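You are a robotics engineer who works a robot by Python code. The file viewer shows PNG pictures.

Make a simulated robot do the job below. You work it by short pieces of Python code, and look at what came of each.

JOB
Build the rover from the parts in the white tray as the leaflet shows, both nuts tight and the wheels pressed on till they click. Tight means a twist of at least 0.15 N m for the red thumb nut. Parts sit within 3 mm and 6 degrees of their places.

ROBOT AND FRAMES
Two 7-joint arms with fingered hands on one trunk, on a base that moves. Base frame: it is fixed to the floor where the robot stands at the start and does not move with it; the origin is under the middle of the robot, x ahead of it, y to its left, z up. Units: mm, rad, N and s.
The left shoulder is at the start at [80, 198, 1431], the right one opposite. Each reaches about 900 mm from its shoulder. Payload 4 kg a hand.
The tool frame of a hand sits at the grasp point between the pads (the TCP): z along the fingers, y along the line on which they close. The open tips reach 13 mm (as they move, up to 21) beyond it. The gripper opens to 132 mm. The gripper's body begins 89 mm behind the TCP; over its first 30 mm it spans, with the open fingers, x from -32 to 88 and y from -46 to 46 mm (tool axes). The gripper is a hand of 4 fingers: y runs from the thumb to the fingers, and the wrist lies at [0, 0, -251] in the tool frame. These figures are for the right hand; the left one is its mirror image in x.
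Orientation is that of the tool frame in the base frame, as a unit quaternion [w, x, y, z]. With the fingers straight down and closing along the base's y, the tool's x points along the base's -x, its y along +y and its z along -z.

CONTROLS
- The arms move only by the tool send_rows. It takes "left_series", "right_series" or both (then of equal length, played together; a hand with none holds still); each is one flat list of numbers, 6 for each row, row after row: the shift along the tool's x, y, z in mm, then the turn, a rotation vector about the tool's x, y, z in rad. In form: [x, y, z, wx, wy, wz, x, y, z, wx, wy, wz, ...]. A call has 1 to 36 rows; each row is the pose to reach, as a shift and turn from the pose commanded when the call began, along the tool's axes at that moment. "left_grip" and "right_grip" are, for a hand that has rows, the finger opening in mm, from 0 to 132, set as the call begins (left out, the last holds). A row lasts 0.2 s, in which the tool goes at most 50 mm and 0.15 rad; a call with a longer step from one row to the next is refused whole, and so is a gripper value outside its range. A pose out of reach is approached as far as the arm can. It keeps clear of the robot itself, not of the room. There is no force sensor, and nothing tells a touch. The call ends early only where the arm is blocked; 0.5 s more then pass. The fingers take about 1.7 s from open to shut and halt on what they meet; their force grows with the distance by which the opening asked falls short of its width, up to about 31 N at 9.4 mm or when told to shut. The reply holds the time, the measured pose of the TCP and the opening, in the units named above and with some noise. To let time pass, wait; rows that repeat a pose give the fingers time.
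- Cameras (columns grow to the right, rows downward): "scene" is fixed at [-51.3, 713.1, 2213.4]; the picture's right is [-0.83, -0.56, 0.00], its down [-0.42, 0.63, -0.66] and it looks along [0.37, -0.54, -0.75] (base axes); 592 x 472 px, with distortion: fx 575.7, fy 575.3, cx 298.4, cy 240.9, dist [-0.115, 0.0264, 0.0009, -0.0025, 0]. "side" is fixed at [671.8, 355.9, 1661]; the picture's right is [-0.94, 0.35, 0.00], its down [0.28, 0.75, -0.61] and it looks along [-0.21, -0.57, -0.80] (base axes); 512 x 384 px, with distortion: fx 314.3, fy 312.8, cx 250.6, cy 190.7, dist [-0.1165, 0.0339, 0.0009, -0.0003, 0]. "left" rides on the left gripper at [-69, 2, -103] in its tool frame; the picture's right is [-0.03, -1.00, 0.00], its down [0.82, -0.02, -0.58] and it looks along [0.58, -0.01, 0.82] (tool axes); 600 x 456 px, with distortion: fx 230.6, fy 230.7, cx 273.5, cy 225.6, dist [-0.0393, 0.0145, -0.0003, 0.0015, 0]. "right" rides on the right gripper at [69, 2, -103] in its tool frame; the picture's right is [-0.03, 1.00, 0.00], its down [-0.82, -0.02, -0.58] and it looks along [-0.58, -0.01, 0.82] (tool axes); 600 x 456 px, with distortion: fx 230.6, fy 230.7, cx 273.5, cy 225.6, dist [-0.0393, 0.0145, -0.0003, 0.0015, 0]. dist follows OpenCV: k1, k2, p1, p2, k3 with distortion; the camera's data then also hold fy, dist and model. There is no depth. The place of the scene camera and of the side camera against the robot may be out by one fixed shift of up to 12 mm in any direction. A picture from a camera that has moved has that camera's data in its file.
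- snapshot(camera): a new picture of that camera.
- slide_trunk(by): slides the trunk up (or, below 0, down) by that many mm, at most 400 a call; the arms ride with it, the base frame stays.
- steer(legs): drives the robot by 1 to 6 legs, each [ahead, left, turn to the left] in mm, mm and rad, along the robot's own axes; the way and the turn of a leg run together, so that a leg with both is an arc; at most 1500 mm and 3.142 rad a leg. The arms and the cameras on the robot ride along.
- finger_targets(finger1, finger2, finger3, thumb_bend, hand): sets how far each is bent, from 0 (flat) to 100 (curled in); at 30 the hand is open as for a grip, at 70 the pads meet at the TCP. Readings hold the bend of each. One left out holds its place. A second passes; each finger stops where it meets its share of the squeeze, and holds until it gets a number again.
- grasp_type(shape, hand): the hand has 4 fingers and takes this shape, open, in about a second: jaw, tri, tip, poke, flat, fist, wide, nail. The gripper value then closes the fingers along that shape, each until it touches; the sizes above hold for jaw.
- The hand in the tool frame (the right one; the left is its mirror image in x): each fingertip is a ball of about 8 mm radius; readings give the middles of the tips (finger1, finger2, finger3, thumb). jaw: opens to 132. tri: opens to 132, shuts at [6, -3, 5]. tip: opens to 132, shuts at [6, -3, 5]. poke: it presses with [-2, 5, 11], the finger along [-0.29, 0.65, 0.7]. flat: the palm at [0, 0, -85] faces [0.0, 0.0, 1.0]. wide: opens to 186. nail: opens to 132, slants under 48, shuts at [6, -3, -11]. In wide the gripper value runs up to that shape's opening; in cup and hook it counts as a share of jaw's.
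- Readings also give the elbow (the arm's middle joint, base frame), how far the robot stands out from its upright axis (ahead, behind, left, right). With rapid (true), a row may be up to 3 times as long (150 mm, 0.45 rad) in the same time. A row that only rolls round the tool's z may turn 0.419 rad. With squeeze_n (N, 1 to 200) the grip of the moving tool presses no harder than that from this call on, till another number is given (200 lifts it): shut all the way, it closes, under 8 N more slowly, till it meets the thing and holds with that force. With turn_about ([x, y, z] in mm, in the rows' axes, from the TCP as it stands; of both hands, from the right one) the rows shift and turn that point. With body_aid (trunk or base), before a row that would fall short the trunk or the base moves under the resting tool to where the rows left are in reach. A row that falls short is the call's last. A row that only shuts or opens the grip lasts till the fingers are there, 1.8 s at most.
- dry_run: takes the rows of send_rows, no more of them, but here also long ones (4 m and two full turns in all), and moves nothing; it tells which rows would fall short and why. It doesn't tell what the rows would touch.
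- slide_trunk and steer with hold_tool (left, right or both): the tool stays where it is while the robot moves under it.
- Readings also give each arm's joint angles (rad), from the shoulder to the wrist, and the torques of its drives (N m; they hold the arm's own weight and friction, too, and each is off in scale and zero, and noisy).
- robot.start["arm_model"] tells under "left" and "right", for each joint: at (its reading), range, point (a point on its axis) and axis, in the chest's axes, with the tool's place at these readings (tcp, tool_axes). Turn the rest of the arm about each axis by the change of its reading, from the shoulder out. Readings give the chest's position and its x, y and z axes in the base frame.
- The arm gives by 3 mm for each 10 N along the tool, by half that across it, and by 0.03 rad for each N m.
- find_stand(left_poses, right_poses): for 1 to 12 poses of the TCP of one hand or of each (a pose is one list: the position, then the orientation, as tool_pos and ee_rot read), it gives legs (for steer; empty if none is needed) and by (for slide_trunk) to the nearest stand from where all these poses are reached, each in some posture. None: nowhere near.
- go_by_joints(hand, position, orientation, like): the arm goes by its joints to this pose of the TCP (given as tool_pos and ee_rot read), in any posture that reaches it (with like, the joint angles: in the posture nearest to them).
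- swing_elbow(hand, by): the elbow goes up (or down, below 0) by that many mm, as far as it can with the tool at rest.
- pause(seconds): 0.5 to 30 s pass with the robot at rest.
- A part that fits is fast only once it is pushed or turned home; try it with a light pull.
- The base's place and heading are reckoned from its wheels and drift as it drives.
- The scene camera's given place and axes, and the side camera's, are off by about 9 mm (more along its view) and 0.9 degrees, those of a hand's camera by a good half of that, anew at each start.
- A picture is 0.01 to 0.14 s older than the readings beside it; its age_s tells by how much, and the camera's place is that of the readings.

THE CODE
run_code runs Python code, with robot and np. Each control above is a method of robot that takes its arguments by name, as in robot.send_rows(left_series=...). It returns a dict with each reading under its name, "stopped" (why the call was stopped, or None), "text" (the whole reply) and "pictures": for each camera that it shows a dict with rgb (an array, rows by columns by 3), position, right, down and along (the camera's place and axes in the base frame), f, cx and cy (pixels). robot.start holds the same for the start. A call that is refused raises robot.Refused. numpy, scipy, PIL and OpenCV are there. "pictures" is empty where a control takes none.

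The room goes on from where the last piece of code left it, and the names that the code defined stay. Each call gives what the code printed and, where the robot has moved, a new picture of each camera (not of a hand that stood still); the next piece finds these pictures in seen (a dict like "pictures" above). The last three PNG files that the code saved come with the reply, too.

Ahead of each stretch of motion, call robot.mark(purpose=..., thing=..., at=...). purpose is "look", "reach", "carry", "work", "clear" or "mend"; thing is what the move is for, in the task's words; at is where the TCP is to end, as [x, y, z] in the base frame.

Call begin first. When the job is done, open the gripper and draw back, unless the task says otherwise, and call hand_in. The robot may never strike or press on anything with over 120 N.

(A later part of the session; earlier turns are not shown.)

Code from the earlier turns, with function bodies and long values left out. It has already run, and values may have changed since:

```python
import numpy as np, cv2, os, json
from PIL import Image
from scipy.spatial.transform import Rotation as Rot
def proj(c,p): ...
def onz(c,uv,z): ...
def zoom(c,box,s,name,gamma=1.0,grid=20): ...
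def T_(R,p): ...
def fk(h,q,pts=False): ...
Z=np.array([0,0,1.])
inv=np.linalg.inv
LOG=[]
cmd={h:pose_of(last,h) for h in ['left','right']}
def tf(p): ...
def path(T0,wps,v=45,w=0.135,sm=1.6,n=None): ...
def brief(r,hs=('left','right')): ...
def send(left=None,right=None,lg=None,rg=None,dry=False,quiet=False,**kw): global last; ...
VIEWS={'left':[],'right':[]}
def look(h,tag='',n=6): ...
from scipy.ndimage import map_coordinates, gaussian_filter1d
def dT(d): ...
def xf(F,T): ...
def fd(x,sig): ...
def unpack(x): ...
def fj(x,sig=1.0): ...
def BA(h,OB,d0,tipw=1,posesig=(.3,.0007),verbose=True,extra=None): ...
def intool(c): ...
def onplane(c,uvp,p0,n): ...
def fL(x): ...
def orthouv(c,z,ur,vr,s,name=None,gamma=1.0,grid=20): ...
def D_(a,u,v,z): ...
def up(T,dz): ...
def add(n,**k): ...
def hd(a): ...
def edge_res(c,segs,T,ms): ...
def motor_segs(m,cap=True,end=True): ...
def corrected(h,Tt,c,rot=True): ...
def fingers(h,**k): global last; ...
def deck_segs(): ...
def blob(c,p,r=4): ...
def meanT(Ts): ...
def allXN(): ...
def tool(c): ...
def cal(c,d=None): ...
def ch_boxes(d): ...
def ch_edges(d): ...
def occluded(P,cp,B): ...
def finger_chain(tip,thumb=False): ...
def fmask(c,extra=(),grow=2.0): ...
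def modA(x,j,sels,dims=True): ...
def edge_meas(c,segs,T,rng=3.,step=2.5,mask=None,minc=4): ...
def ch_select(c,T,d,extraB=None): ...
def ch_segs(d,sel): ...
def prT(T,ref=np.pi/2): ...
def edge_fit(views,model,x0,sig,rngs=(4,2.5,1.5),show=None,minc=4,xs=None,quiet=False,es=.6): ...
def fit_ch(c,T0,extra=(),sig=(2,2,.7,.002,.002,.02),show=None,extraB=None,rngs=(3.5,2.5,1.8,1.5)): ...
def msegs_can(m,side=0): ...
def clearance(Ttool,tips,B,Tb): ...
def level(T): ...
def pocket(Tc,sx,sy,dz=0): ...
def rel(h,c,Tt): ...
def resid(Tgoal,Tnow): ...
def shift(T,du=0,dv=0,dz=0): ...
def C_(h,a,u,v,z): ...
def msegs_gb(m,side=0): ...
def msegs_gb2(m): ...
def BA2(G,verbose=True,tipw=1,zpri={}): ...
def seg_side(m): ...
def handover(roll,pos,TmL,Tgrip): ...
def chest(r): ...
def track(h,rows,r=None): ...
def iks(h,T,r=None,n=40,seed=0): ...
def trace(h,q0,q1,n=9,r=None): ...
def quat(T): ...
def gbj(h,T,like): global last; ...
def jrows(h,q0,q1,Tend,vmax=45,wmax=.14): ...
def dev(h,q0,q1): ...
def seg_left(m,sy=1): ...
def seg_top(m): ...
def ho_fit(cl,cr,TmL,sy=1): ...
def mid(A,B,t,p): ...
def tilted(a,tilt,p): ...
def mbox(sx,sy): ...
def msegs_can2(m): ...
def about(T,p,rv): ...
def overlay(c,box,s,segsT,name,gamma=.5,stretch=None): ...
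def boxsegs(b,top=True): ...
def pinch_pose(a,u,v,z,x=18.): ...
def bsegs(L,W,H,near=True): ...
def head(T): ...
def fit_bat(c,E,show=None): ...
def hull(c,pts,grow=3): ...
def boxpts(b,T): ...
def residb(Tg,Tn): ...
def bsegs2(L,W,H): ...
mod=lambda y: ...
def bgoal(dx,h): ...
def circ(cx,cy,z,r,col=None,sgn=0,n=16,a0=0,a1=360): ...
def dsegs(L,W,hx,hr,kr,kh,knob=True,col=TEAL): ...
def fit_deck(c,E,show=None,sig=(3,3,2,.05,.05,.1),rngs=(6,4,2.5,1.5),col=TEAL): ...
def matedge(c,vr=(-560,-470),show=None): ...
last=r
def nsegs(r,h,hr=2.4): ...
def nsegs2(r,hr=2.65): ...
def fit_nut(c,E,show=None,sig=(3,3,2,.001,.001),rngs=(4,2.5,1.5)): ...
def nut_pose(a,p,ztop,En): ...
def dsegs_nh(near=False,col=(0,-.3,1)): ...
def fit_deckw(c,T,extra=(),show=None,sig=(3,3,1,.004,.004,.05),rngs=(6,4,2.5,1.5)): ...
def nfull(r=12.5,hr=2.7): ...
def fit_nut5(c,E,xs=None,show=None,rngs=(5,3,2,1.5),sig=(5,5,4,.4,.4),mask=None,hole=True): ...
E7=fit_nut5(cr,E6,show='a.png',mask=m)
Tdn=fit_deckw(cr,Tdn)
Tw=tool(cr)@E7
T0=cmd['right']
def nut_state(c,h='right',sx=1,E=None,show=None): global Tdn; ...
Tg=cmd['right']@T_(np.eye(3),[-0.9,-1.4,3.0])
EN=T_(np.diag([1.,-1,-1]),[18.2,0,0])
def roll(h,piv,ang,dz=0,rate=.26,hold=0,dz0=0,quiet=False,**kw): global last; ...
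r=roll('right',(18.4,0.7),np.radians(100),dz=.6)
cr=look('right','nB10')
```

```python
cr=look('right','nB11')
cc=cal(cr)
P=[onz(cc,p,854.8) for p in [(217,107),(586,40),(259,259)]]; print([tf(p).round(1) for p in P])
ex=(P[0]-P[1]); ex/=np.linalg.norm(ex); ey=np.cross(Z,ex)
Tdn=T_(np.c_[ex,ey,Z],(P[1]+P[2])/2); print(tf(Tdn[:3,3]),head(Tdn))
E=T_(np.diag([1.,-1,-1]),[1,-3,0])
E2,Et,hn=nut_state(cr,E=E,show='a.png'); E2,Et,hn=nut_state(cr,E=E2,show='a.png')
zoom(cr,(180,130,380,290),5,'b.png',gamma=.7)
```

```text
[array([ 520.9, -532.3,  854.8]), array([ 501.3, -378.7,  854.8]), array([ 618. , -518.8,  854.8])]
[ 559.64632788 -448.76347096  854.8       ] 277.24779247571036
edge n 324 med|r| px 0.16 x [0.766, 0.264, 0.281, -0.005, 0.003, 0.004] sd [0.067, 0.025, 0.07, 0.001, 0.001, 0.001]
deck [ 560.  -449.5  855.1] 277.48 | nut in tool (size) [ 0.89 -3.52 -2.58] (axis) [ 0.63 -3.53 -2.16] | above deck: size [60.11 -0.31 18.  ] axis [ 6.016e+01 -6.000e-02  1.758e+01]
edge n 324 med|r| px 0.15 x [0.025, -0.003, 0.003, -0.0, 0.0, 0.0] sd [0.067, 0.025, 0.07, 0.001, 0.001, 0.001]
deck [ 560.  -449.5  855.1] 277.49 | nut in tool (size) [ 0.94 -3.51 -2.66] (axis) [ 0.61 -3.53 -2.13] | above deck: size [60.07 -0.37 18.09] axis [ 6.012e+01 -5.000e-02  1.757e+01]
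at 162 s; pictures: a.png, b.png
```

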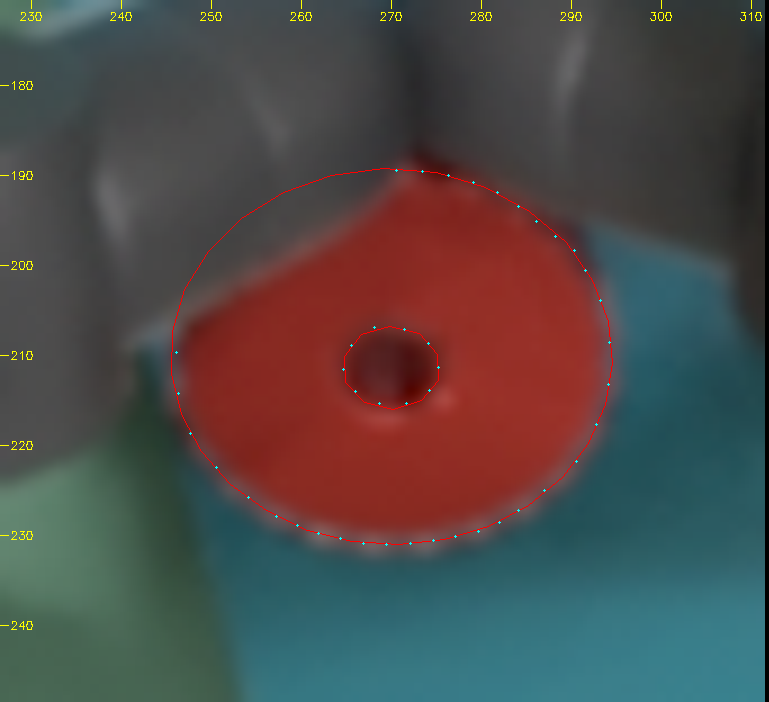

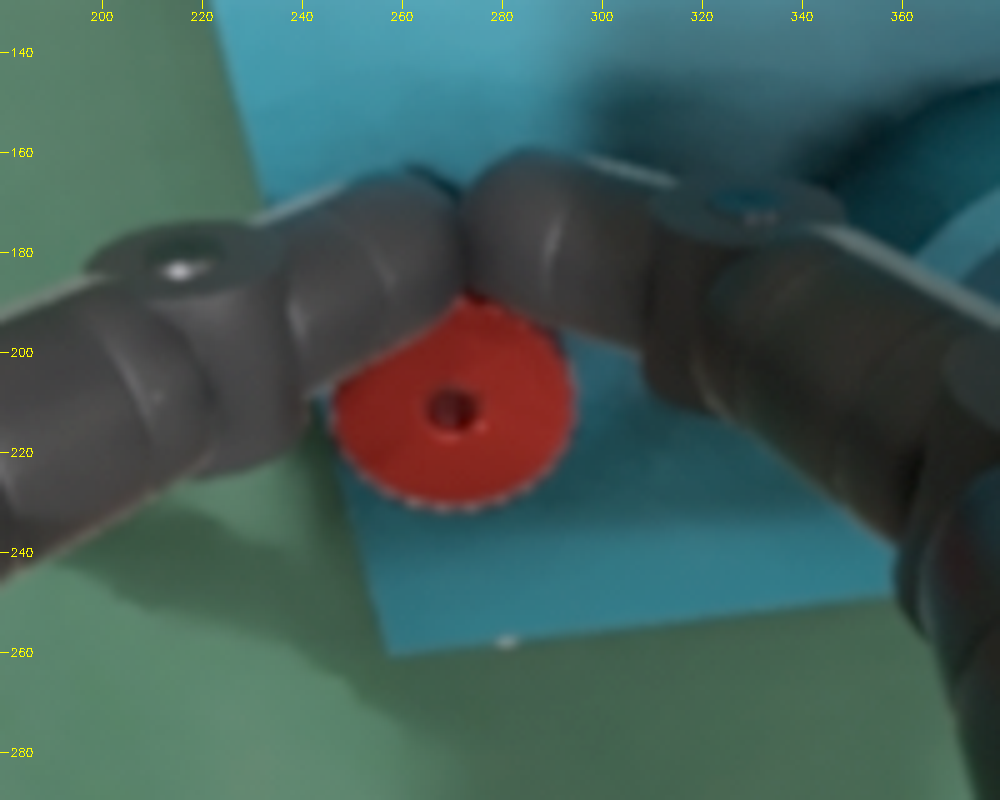

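```python
Tdeck=level(Tdn); pn=(Tdeck@np.array([60.,0,17.6,1]))[:3]; kd=head(Tdeck)-180
EP=lambda z,x=18.3,y=0:T_(np.diag([1.,-1,-1]),[x,y,z])
T0=cmd['right']; Ta=T0@T_(np.eye(3),[3,0,-1])
Tg=rel('right',cr,nut_pose(kd+133,pn,pn[2],EP(22)))
robot.mark(purpose='mend',thing='red thumb nut',at=up(Tg,-14)[:3,3].tolist())
r=send(right=path(T0,[(Ta,4),(up(Ta,25),12)]),quiet=True)
T0=cmd['right']
r=send(right=path(T0,[Tg],n=11),rg=0,squeeze_n=16); print(r['right_fingertips'],r['right_bend'])
cr=look('right','nB12')
E2,Et,hn=nut_state(cr,E=EP(22),show='a.png')
zoom(cr,(180,90,380,290),4.5,'b.png',gamma=.7)
```

```text
right uvz [ 578.4 -494.7  895.1] meas-cmd [-1.3 -0.1  0.2] [-0.     0.002  0.003] open 15.6 q [0.24, -0.05, 0.48, 1.38, 0.82, -2.27, -1.88] tau [-0.22, 10.28, 8.97, 5.81, 0.01, -0.17, -0.07]
t 166.2 stopped None [] trunk [-826.0, 14.0]
[[18.3, 6.9, 5.3], [-17.9, 38.4, 5.4], [-18.1, -39.1, 5.3], [18.1, -5.5, 6.3]] [70.0, 51.0, 51.0, 70.0]
edge n 160 med|r| px 0.12 x [-0.264, -0.228, -0.198, 0.001, -0.002, -0.001] sd [0.06, 0.052, 0.185, 0.003, 0.003, 0.001]
deck [ 559.7 -449.3  854.9] 277.43 | nut in tool (size) [18.41 -1.08 23.03] (axis) [18.11 -1.09 23.89] | above deck: size [60.6   0.25 17.7 ] axis [60.4   0.48 16.85]
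at 166 s; pictures: scene, right, side, a.png, b.png
```

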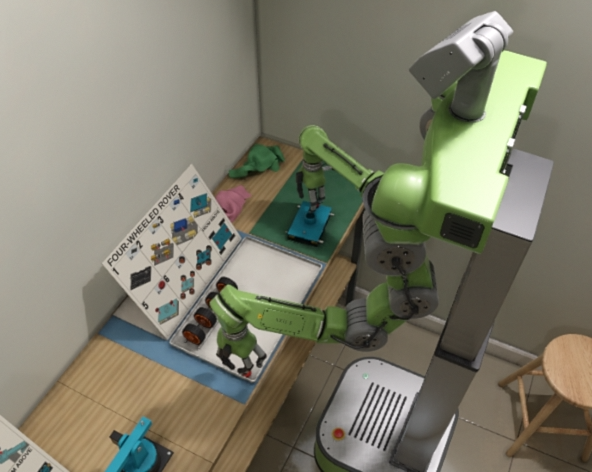

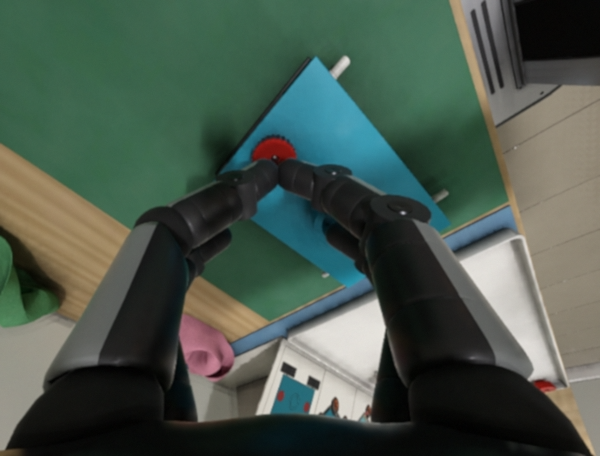

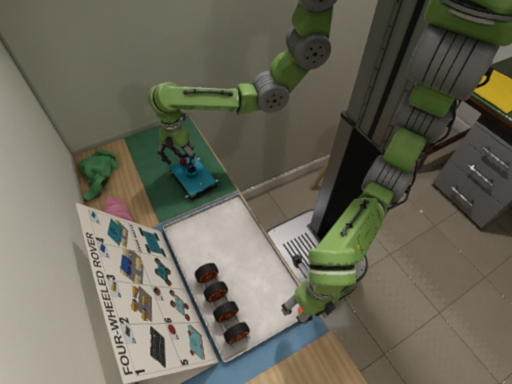

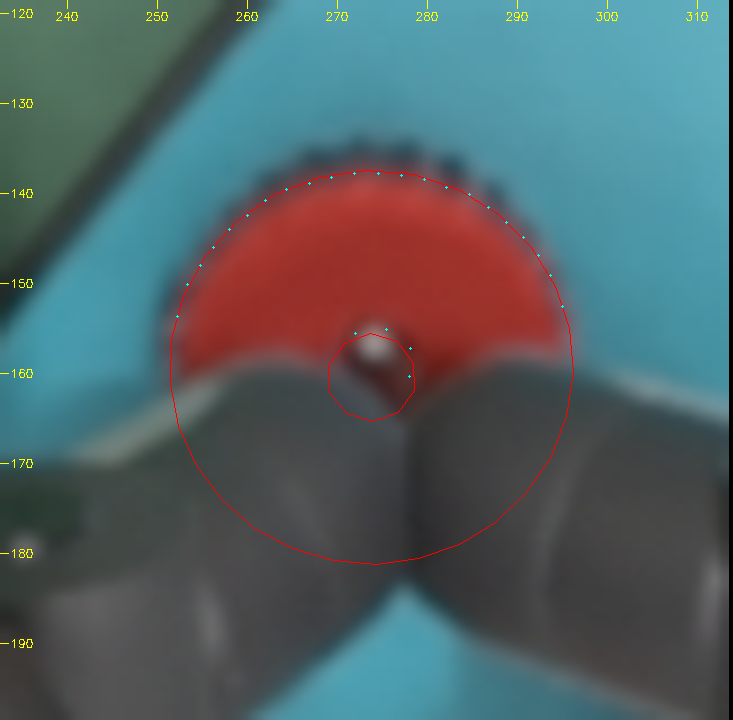

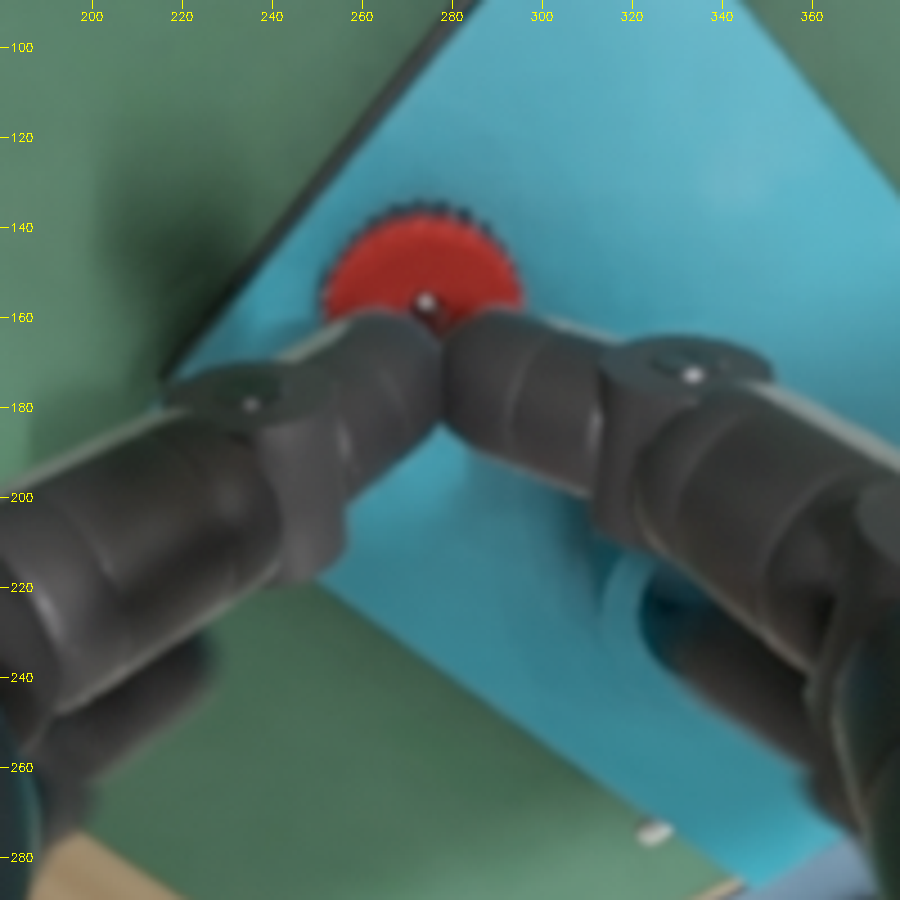

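```python
T0=cmd['right']; Tg=T0@T_(np.eye(3),[0,-1.3,1.5])
r=send(right=[Tg]*3,rg=3.5); print(r['right_fingertips'],r['right_bend'])
cr=look('right','nB13')
zoom(cr,(180,90,380,290),4.5,'b.png',gamma=.7)
```

```text
right uvz [ 580.  -495.8  894.5] meas-cmd [-0.8 -0.4  1.1] [-0.     0.002  0.003] open 4.8 q [0.24, -0.04, 0.47, 1.37, 0.81, -2.26, -1.88] tau [-0.78, 10.12, 8.92, 6.16, -0.11, -0.1, -0.04]
t 168.2 stopped None [] trunk [-826.0, 14.0]
[[18.1, 7.9, 4.1], [-17.7, 10.3, 5.1], [-17.6, -10.3, 4.7], [18.5, -8.6, 5.2]] [70.0, 69.0, 69.0, 69.0]
at 168 s; pictures: scene, right, side, b.png
```

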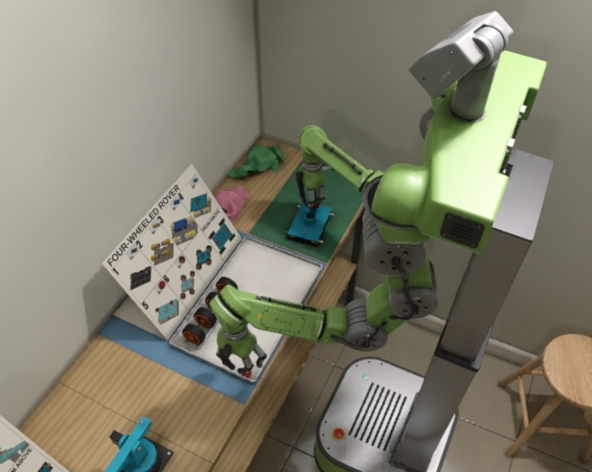

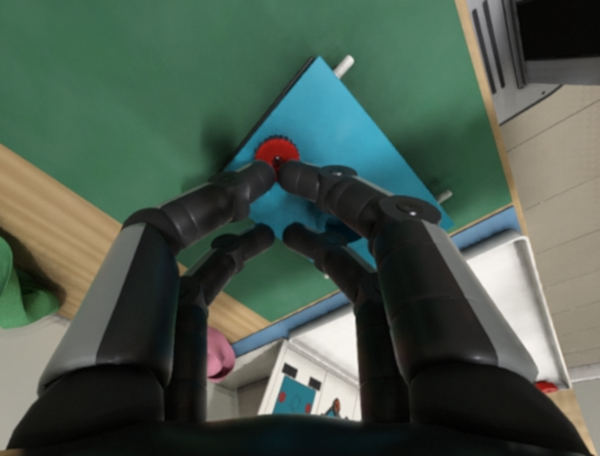

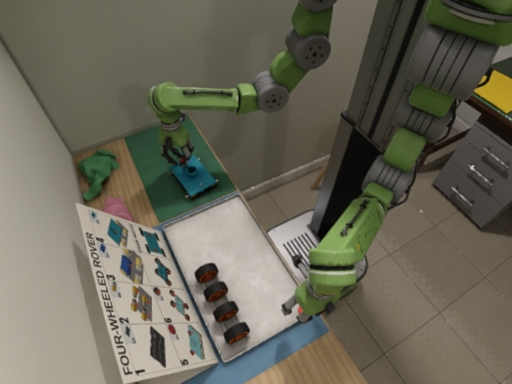

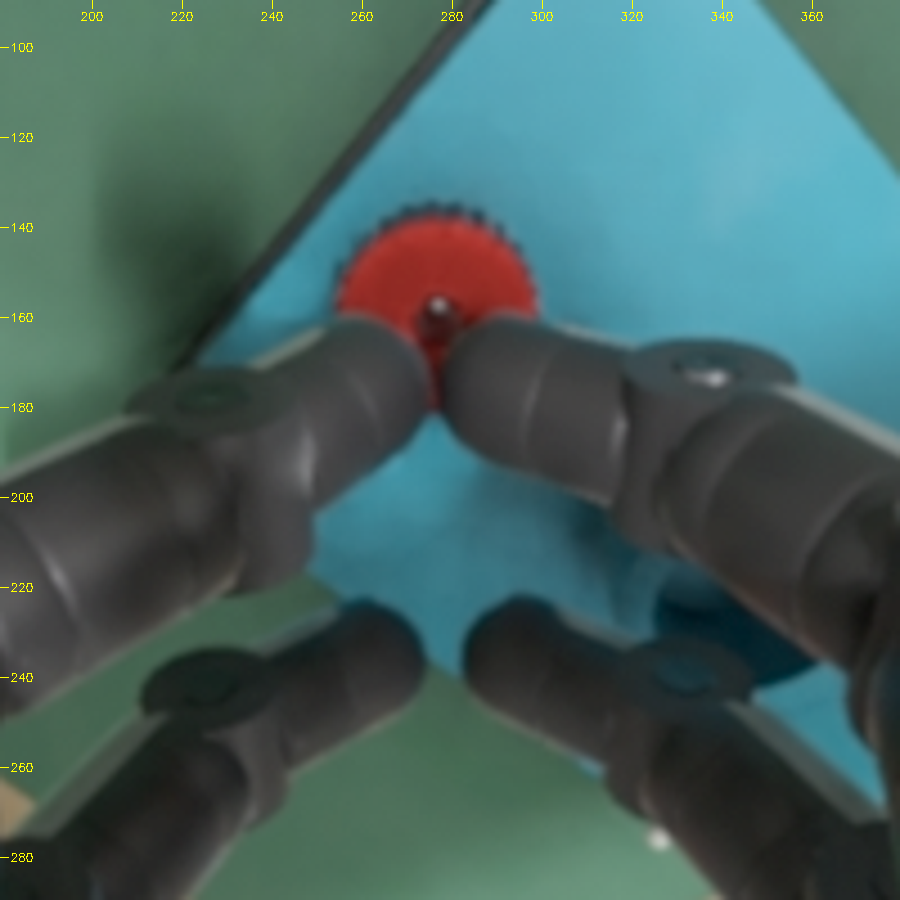

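```python
def wrench(h,r,r0):
    """force on the tool (base axes) and moment about the TCP from the change of joint torques"""
    q=np.array(r[h+'_joint angles']); Ch=chest(r); T0=Ch@fk(h,q); J=[]
    for i in range(7):
        dq=q.copy(); dq[i]+=1e-4; T1=Ch@fk(h,dq); J.append(np.r_[(T1[:3,3]-T0[:3,3])/1e-4/1000,Rot.from_matrix(T1[:3,:3]@T0[:3,:3].T).as_rotvec()/1e-4])
    J=np.array(J); dt=np.array(r[h+'_joint torques'])-np.array(r0[h+'_joint torques']); W=1/np.array([.4,.4,.4,.35,.12,.12,.05])
    A=np.vstack([J*W[:,None],np.diag([1/60]*3+[1/1.]*3)]); w=-np.linalg.lstsq(A,np.r_[dt*W,np.zeros(6)],rcond=None)[0]
    print('F(u,v,z)',tf(w[:3]).round(1),'F tool',(T0[:3,:3].T@w[:3]).round(1),'M tool',(T0[:3,:3].T@w[3:]).round(2),'dtau',dt.round(2).tolist()); return w
r_hover=dict(last); E2,Et,hn=nut_state(cr,E=EP(22.5)); cref=cr
T0=cmd['right']; Tg=T0@T_(np.eye(3),[0,0,15.])
robot.mark(purpose='work',thing='red thumb nut',at=Tg[:3,3].tolist())
r=send(right=path(T0,[(up(Tg,6),6),(Tg,3)])); print(r['right_fingertips'])
w=wrench('right',r,r_hover)
cr=look('right','nB14'); E2,Et,hn=nut_state(cr,E=EP(10))
zoom(cr,(180,90,380,290),4.5,'b.png',gamma=.7)
```

```text
edge n 112 med|r| px 0.12 x [0.15, 0.664, 0.408, -0.0, 0.001, 0.001] sd [0.066, 0.071, 0.362, 0.004, 0.004, 0.001]
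deck [ 560.4 -449.3  855.3] 277.46 | nut in tool (size) [18.29  0.61 22.44] (axis) [18.24  0.61 22.58] | above deck: size [60.35  0.4  16.67] axis [60.32  0.44 16.53]
right uvz [ 580.4 -495.9  881.9] meas-cmd [-0.4 -0.5  3.5] [-0.     0.002  0.003] open 4.0 q [0.24, -0.03, 0.44, 1.36, 0.77, -2.2, -1.92] tau [-0.97, 8.6, 6.83, 4.09, -0.15, 0.16, -0.01]
t 169.7 stopped None [] trunk [-826.0, 14.0]
[[17.8, 9.7, 4.5], [-17.7, 10.3, 5.1], [-17.6, -10.3, 4.7], [18.5, -8.6, 5.2]]
F(u,v,z) [-3.7  0.4  7.5] F tool [ 2.1  3.1 -7.5] M tool [ 0.36 -0.37 -0.03] dtau [-0.19, -1.52, -2.09, -2.07, -0.04, 0.26, 0.03]
edge n 122 med|r| px 0.12 x [0.723, 0.095, -1.178, -0.002, 0.001, -0.0] sd [0.063, 0.064, 0.22, 0.004, 0.004, 0.001]
deck [ 560.6 -450.   854.1] 277.44 | nut in tool (size) [18.27  0.18 10.16] (axis) [18.17  0.19 10.42] | above deck: size [60.36  0.33 17.09] axis [60.29  0.4  16.84]
at 170 s; pictures: scene, right, side, b.png
```

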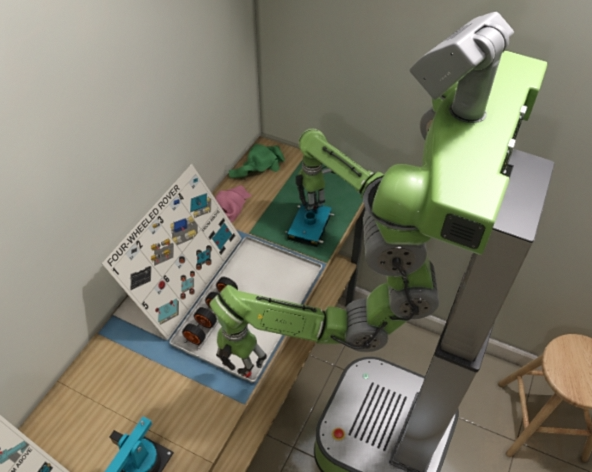

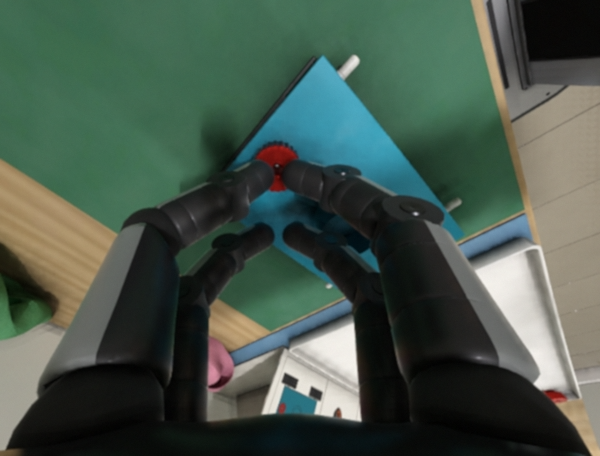

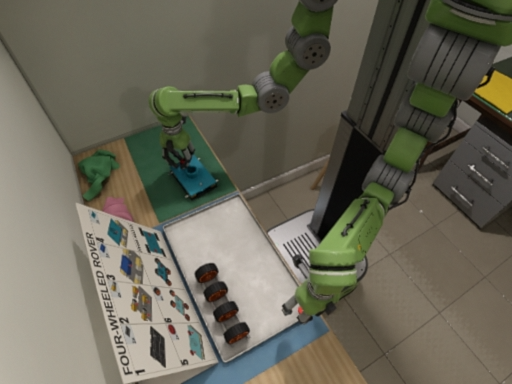

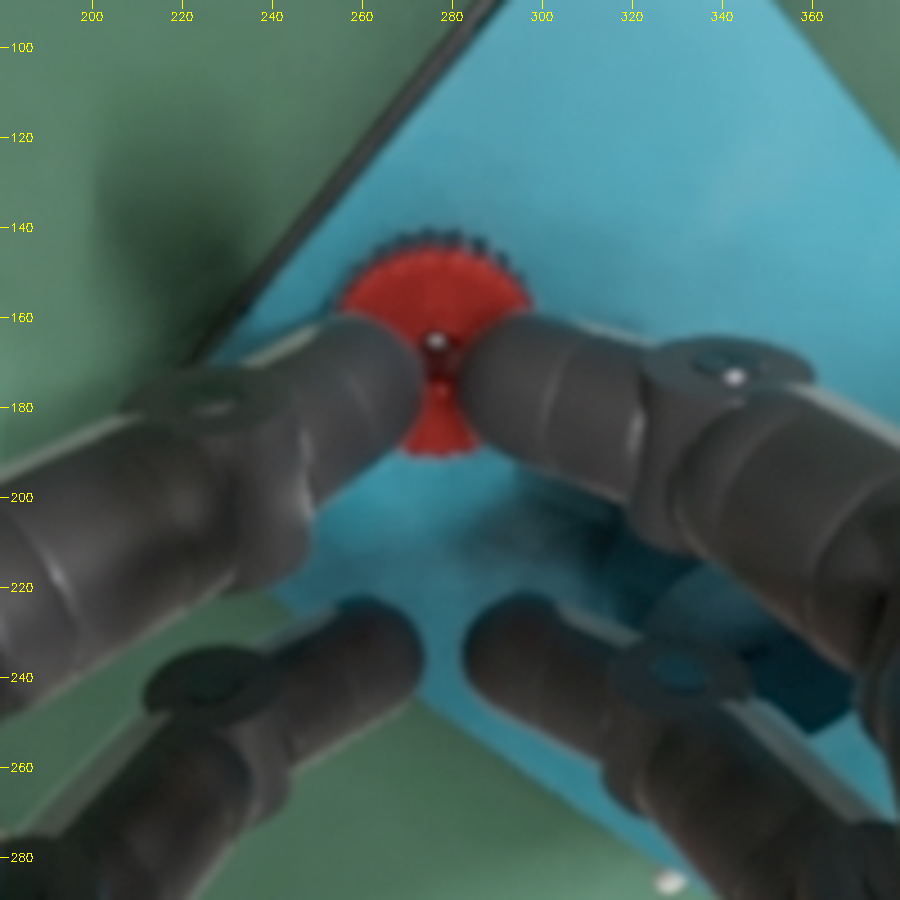

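```python
def roll(h,piv,ang,dz=0,rate=.24,hold=0,quiet=False,**kw):
    global last
    for rt in (rate,.146):
        n=int(np.ceil(abs(ang)/rt))+1; t=np.arange(1,n+1); w=np.minimum(1,np.minimum(t,n+1-t)/2.); s=np.cumsum(w)/w.sum()
        rows=[[0,0,dz*s[k],0,0,ang*s[k]] for k in range(n)]; rows+=[rows[-1]]*hold
        a={h+'_series':[float(v) for r_ in rows for v in r_],'turn_about':[float(piv[0]),float(piv[1]),0.]}
        try: r=robot.send_rows(**a,**kw); break
        except robot.Refused as e: print('refused:',str(e)[:200])
    last=r; P=T_(np.eye(3),[piv[0],piv[1],0]); cmd[h]=cmd[h]@P@dT(np.array(rows[-1],float))@inv(P)
    LOG.append({'r':{k:v for k,v in r.items() if k!='pictures'},'cmd':{g:cmd[g].copy() for g in cmd},'cams':{}})
    if r['stopped'] or 'out of reach' in r['text']: print('!!!',r['text'])
    if not quiet: brief(r,(h,)); print(r[h+'_fingertips'])
    return r
cprev=cr
r=roll('right',(18.25,0.3),np.radians(128))
w=wrench('right',r,r_hover)
cr=look('right','nB15'); E2,Et,hn=nut_state(cr,E=EP(10))
Image.fromarray(np.hstack([zoom(c,(240,125,315,200),8,None,gamma=.7,grid=10) for c in (cprev,cr)])).save('b.png')
```

```text
refused: row 2 steps farther than a row can; nothing moved
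right uvz [ 573.1 -529.2  882. ] meas-cmd [ 0.4 -2.   3.4] [0.    0.002 0.002] open 2.9 q [0.32, -0.12, 0.66, 1.2, 0.74, -2.15, 0.2] tau [-1.06, 7.49, 7.1, 4.11, 0.27, 0.34, 0.04]
t 173.5 stopped None [] trunk [-826.0, 14.0]
[[17.8, 9.7, 4.5], [-17.7, 10.3, 5.1], [-17.6, -10.3, 4.7], [18.1, -10.0, 5.9]]
F(u,v,z) [-0.2 -0.9  6.2] F tool [-0.9 -0.4 -6.2] M tool [ 0.29 -0.02 -0.08] dtau [-0.28, -2.63, -1.82, -2.05, 0.38, 0.44, 0.08]
edge n 239 med|r| px 0.06 x [0.216, 1.142, 0.757, 0.004, 0.003, -0.002] sd [0.074, 0.027, 0.084, 0.001, 0.002, 0.001]
deck [ 561.8 -450.1  854.9] 277.3 | nut in tool (size) [18.73  0.23 11.1 ] (axis) [19.    0.22 10.41] | above deck: size [60.06  0.66 16.67] axis [59.78  0.63 17.35]
at 174 s; pictures: scene, right, side, b.png
```

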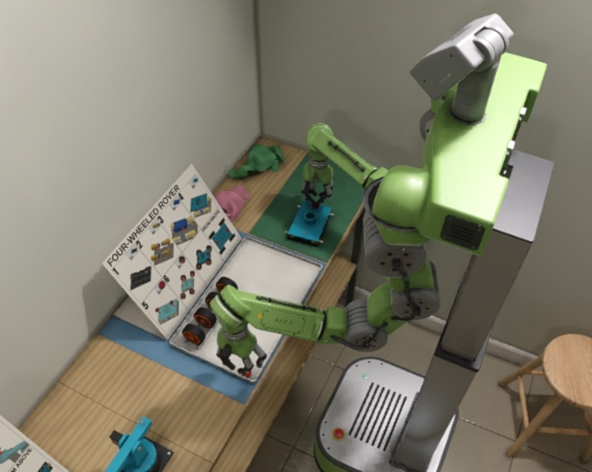

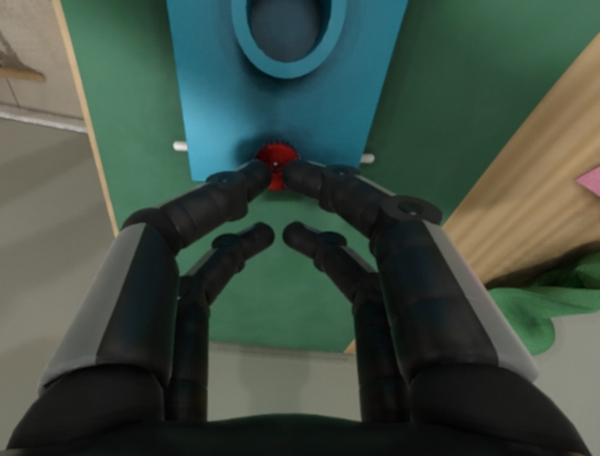

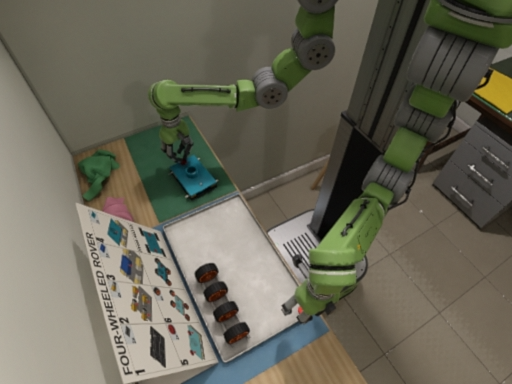

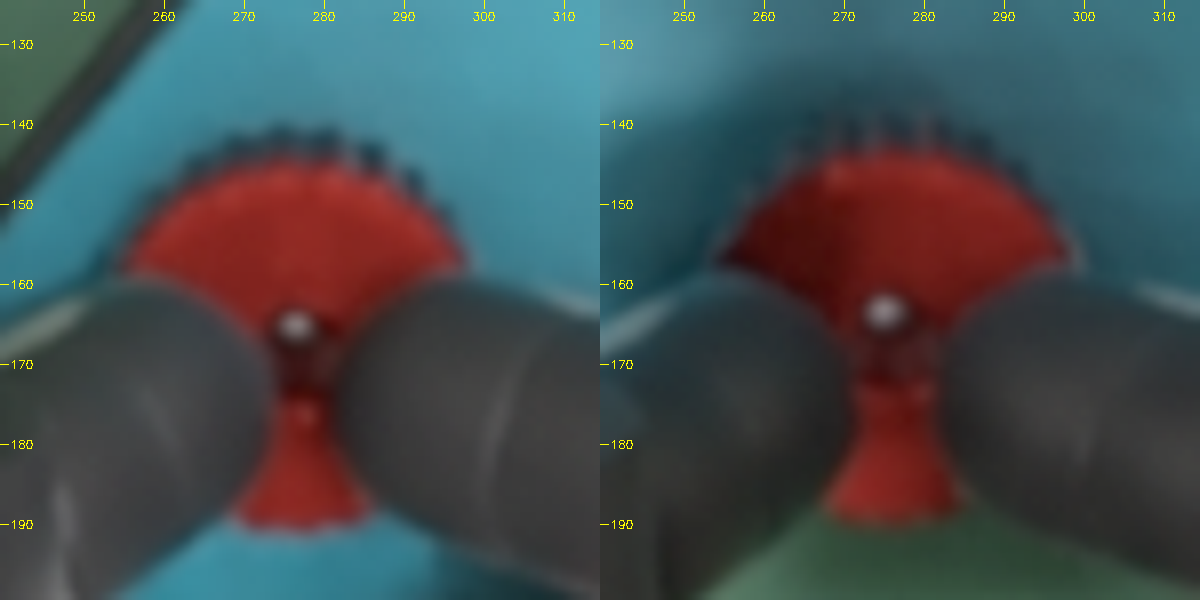

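```python
def polar(c,E,rs=np.arange(10,15.01,.1),z=0):
    an=np.radians(np.arange(-180,180,1.)); A,R=np.meshgrid(an,rs); P=np.c_[(R*np.cos(A)).ravel(),(R*np.sin(A)).ravel(),np.full(A.size,z)]
    px=proj(intool(c),P@E[:3,:3].T+E[:3,3]).astype(np.float32).reshape(*A.shape,2)
    return cv2.remap(c['rgb'].astype(np.float32),px[...,0],px[...,1],cv2.INTER_CUBIC)
def nutE(c,E):
    x=edge_fit([(intool(c),fmask(c,grow=-1.5))],lambda y,j:(nfull()[:28],E@dT([y[0],y[1],y[2],0,0,0])),np.zeros(3),(3,3,1),minc=3,rngs=(4,2,1.5),quiet=True); return E@dT([x[0],x[1],x[2],0,0,0])
VV={c['tag']:c for c in VIEWS['right']}
ims=[]
for tg,E in [('nB4',EP(.5,19.3,.2)),('nB8',EP(3,17.4,-1.5)),('nB9',EP(-.3,18.4,.7)),('nB11',EP(-2.4,.8,-3.5)),('nB12',EP(23.3,18.3,-1.1)),('nB13',EP(22.5,18.3,.6)),('nB14',EP(10.3,18.2,.2)),('nB15',EP(10.8,18.8,.2))]:
    c=VV[tg]; E=nutE(c,E); p=polar(c,E); lum=p.mean(2); hp=lum-gaussian_filter1d(lum,6,axis=1,mode='wrap')
    im=np.vstack([np.clip(255*(p/255)**.7,0,255)[::2],np.repeat(np.clip(128+hp*18,0,255)[::2,:,None],3,2)]).astype(np.uint8); im=cv2.resize(im,None,fx=4,fy=2.4); cv2.putText(im,tg,(3,14),0,.5,(255,255,0),1); ims.append(im)
    band=hp[(np.arange(51)>=22)&(np.arange(51)<=29)].mean(0); an=np.radians(np.arange(-180,180,1.))
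    if tg in('nB4','nB8','nB11'):
        wv=(np.abs(np.degrees(an))>115)*1.; sp=[abs((band*wv*np.exp(1j*k*an)).sum()) for k in range(18,40)]; print(tg,18+int(np.argmax(sp)),np.round(sp).astype(int).tolist())
Image.fromarray(np.vstack(ims)).save('a.png')
```

```text
nB4 24 [64, 75, 192, 149, 83, 311, 395, 280, 103, 148, 154, 65, 47, 81, 70, 45, 42, 51, 28, 20, 49, 40]
nB8 23 [28, 65, 110, 126, 161, 209, 206, 145, 105, 130, 121, 67, 10, 16, 10, 18, 23, 11, 8, 17, 16, 11]
nB11 25 [21, 20, 11, 21, 102, 218, 315, 335, 260, 133, 42, 58, 49, 28, 24, 17, 27, 32, 26, 29, 33, 26]
at 174 s; pictures: a.png
```

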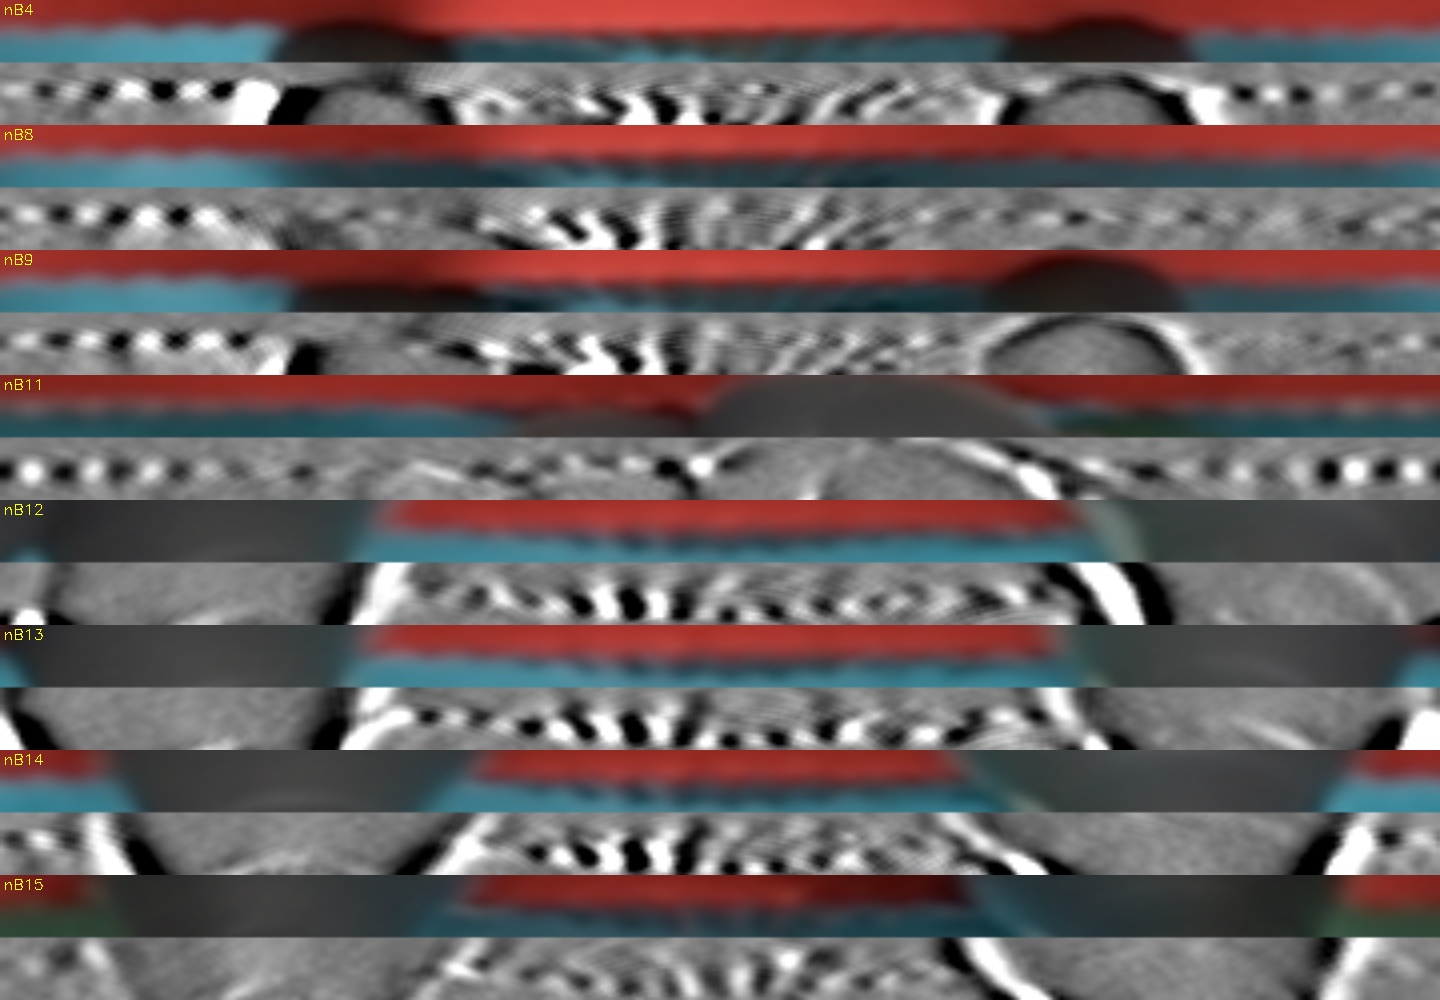

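```python
Tpress=cmd['right']@T_(np.eye(3),[18.25,.3,0])@dT([0,0,0,0,0,-np.radians(128)])@T_(np.eye(3),[-18.25,-.3,0])
r=roll('right',(18.5,0.3),np.radians(134.5)); w=wrench('right',r,r_hover)
ce=look('right','nB16'); E2,Et,hn=nut_state(ce,E=EP(10.5))
def windback(h,piv,ang,Tend,lift=8.5,rate=.36):
    T0=cmd[h]; P=T_(np.eye(3),[piv[0],piv[1],0]); n=int(np.ceil(abs(ang)/rate))+1; t=np.arange(1,n+1); w=np.minimum(1,np.minimum(t,n+1-t)/2.); s=np.cumsum(w)/w.sum()
    Tb=T0@P@dT([0,0,0,0,0,-ang])@inv(P); d=Tend[:3,3]-Tb[:3,3]; rows=[up(T0,lift*.5),up(T0,lift)]
    for k in range(n):
        T=up(T0@P@dT([0,0,0,0,0,-ang*s[k]])@inv(P),lift); T[:3,3]+=d*s[k]; rows.append(T)
    rows+=[up(Tend,lift*.65),up(Tend,lift*.3),Tend]
    return send(**{h:rows},rapid=True)
pn=(Tdn@np.array([60.1,.4,17,1]))[:3]
Te=rel('right',ce,nut_pose(head(Tdn)-180+133,pn,pn[2],EP(10.3,18.2,.2))); Te[2,3]=Tpress[2,3]-.5
r=windback('right',(18.3,.3),np.radians(262.5),Te); print(r['right_fingertips']); w=wrench('right',r,r_hover)
cr=look('right','nB17'); E2,Et,hn=nut_state(cr,E=EP(10.5))
Image.fromarray(np.hstack([zoom(c,(245,125,310,200),7,None,gamma=.7,grid=10) for c in (cprev,ce,cr)])).save('b.png')
```

```text
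refused: row 2 steps farther than a row can; nothing moved
right uvz [ 554.2 -500.8  881.9] meas-cmd [ 0.9 -1.7  3.6] [-0.005 -0.004  0.001] open 4.5 q [0.27, -0.38, 1.02, 1.01, 0.66, -2.01, 2.53] tau [-0.93, 4.85, 6.66, 4.12, 0.15, 0.0, -0.05]
t 177.5 stopped None [] trunk [-826.0, 14.0]
[[17.8, 9.7, 4.5], [-17.7, 10.3, 5.1], [-17.6, -10.3, 4.7], [17.9, -10.5, 5.3]]
F(u,v,z) [ 9.2 -3.   4.3] F tool [ 9.4 -2.3 -4.2] M tool [-0.81 -2.08  0.  ] dtau [-0.15, -5.27, -2.26, -2.04, 0.26, 0.1, -0.01]
edge n 138 med|r| px 0.11 x [0.527, -1.421, -0.327, 0.002, 0.001, 0.003] sd [0.072, 0.047, 0.207, 0.004, 0.003, 0.001]
deck [ 560.4 -450.8  854.5] 277.45 | nut in tool (size) [17.66  0.72  9.79] (axis) [16.49  0.74 12.66] | above deck: size [60.19  1.14 17.72] axis [59.52  0.24 14.84]
right uvz [ 579.3 -496.4  882.7] meas-cmd [ 0.2 -1.1  4.8] [-0.004 -0.004  0.006] open 3.7 q [0.25, -0.08, 0.56, 1.28, 0.78, -2.2, -1.92] tau [-1.0, 7.79, 6.51, 3.9, 0.04, -0.06, 0.05]
t 181.9 stopped None [] trunk [-822.0, 18.0]
[[17.9, 9.7, 4.9], [-17.7, 10.3, 5.1], [-17.6, -10.3, 4.7], [18.3, -8.8, 5.0]]
F(u,v,z) [-1.4 -0.4  6.2] F tool [ 1.2  0.8 -6.2] M tool [ 0.43 -0.22 -0.09] dtau [-0.22, -2.33, -2.41, -2.26, 0.15, 0.04, 0.09]
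edge n 120 med|r| px 0.11 x [-0.559, 0.088, 0.777, -0.0, -0.0, 0.002] sd [0.063, 0.065, 0.221, 0.004, 0.004, 0.001]
deck [ 560.4 -450.3  855.3] 277.57 | nut in tool (size) [17.62 -0.79 10.41] (axis) [17.72 -0.79 10.15] | above deck: size [60.26  0.51 17.07] axis [60.33  0.44 17.32]
at 182 s; pictures: scene, right, side, b.png
```

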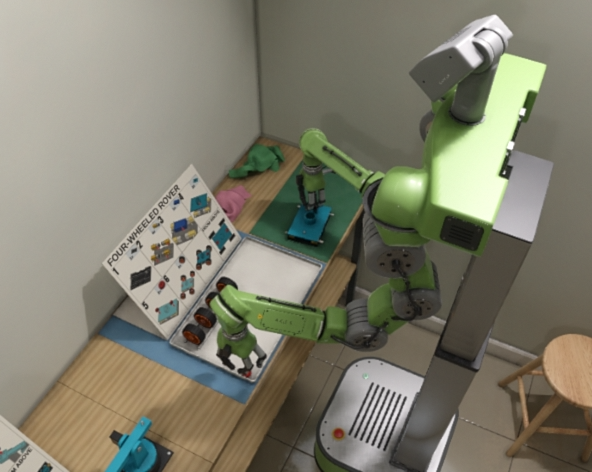

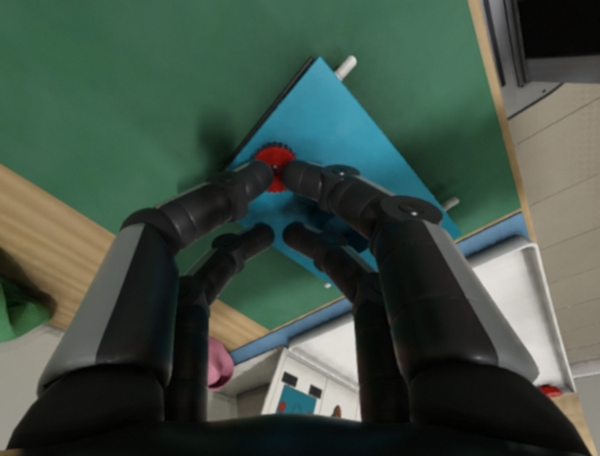

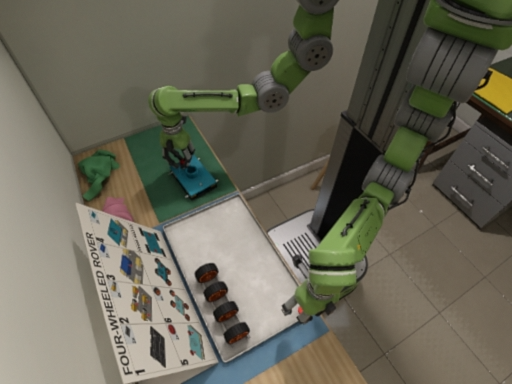

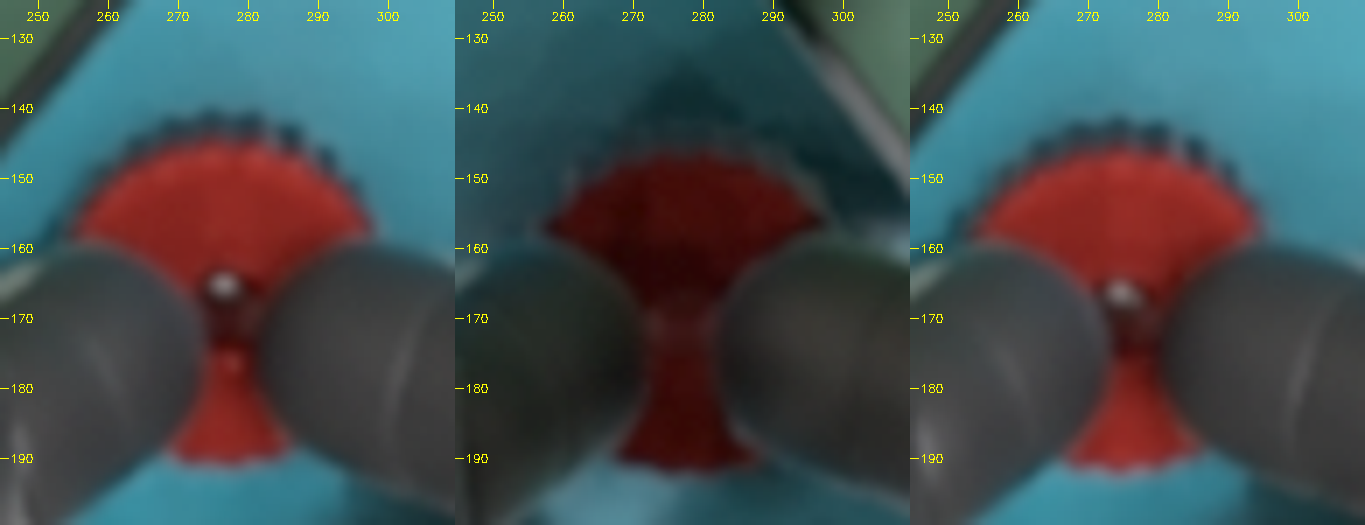

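```python
T0=cmd['right']; Tg=T0@T_(np.eye(3),[-.3,-.6,2.6])
r=send(right=[Tg,Tg],rg=0,squeeze_n=16); print(r['right_fingertips']); w=wrench('right',r,r_hover)
c_a=look('right','nB18')
r=roll('right',(18.1,0.),np.radians(30),rate=.146); w=wrench('right',r,r_hover)
c_b=look('right','nB19')
r=roll('right',(18.1,0.),np.radians(7.5),rate=.146); w=wrench('right',r,r_hover)
cr=look('right','nB20'); E2,Et,hn=nut_state(cr,E=EP(9.5))
Image.fromarray(np.hstack([zoom(c,(245,125,310,200),7,None,gamma=.7,grid=10) for c in (c_a,c_b,cr)])).save('b.png')
```

```text
right uvz [ 579.6 -495.7  880.4] meas-cmd [-0.1 -0.3  5.1] [-0.003 -0.001  0.002] open 0.0 q [0.25, -0.08, 0.56, 1.27, 0.78, -2.2, -1.92] tau [-0.37, 7.19, 5.72, 3.07, 0.04, 0.42, -0.08]
t 182.8 stopped None [] trunk [-822.0, 18.0]
[[18.3, 7.1, 3.8], [-17.4, 6.1, 5.0], [-17.8, -4.3, 5.2], [19.3, -3.6, 4.0]]
F(u,v,z) [-3.5  1.9 11.3] F tool [  0.8   4.  -11.3] M tool [0.41 0.25 0.04] dtau [0.41, -2.93, -3.2, -3.09, 0.15, 0.52, -0.04]
right uvz [ 585.5 -503.6  880. ] meas-cmd [ 0.4 -0.6  4.8] [0.001 0.006 0.001] open 0.0 q [0.26, -0.06, 0.58, 1.22, 0.78, -2.19, -1.42] tau [-0.25, 7.87, 5.78, 3.16, -0.07, 0.51, -0.01]
t 184.2 stopped None [] trunk [-822.0, 18.0]
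[[18.3, 7.1, 3.8], [-18.5, 4.8, 5.2], [-17.8, -4.3, 5.2], [18.9, -3.8, 4.0]]
F(u,v,z) [-5.6  2.7 11.7] F tool [  4.4   4.5 -11.6] M tool [ 0.64 -0.32 -0.03] dtau [0.53, -2.25, -3.14, -3.0, 0.04, 0.61, 0.03]
right uvz [ 587.1 -505.   880.5] meas-cmd [1.2 0.3 5.3] [-0.002  0.006  0.004] open 0.0 q [0.26, -0.06, 0.6, 1.2, 0.77, -2.19, -1.3] tau [-0.22, 7.63, 6.24, 2.97, -0.43, 0.19, -0.05]
t 185.0 stopped None [] trunk [-822.0, 18.0]
[[18.3, 7.1, 3.8], [-18.5, 4.8, 5.2], [-17.8, -4.3, 5.2], [18.9, -3.8, 4.0]]
F(u,v,z) [-4.9  2.8 11. ] F tool [  4.3   3.9 -11. ] M tool [ 0.33 -0.55  0.01] dtau [0.56, -2.49, -2.68, -3.19, -0.32, 0.29, -0.01]
edge n 256 med|r| px 0.13 x [-0.638, 0.507, -0.875, -0.001, 0.003, -0.001] sd [0.052, 0.021, 0.102, 0.002, 0.001, 0.0]
deck [ 560.9 -449.6  854.4] 277.53 | nut in tool (size) [18.15 -0.88  7.49] (axis) [18.06 -0.88  7.72] | above deck: size [ 6.021e+01 -6.000e-02  1.904e+01] axis [6.020e+01 3.000e-02 1.881e+01]
at 185 s; pictures: scene, right, side, b.png
```

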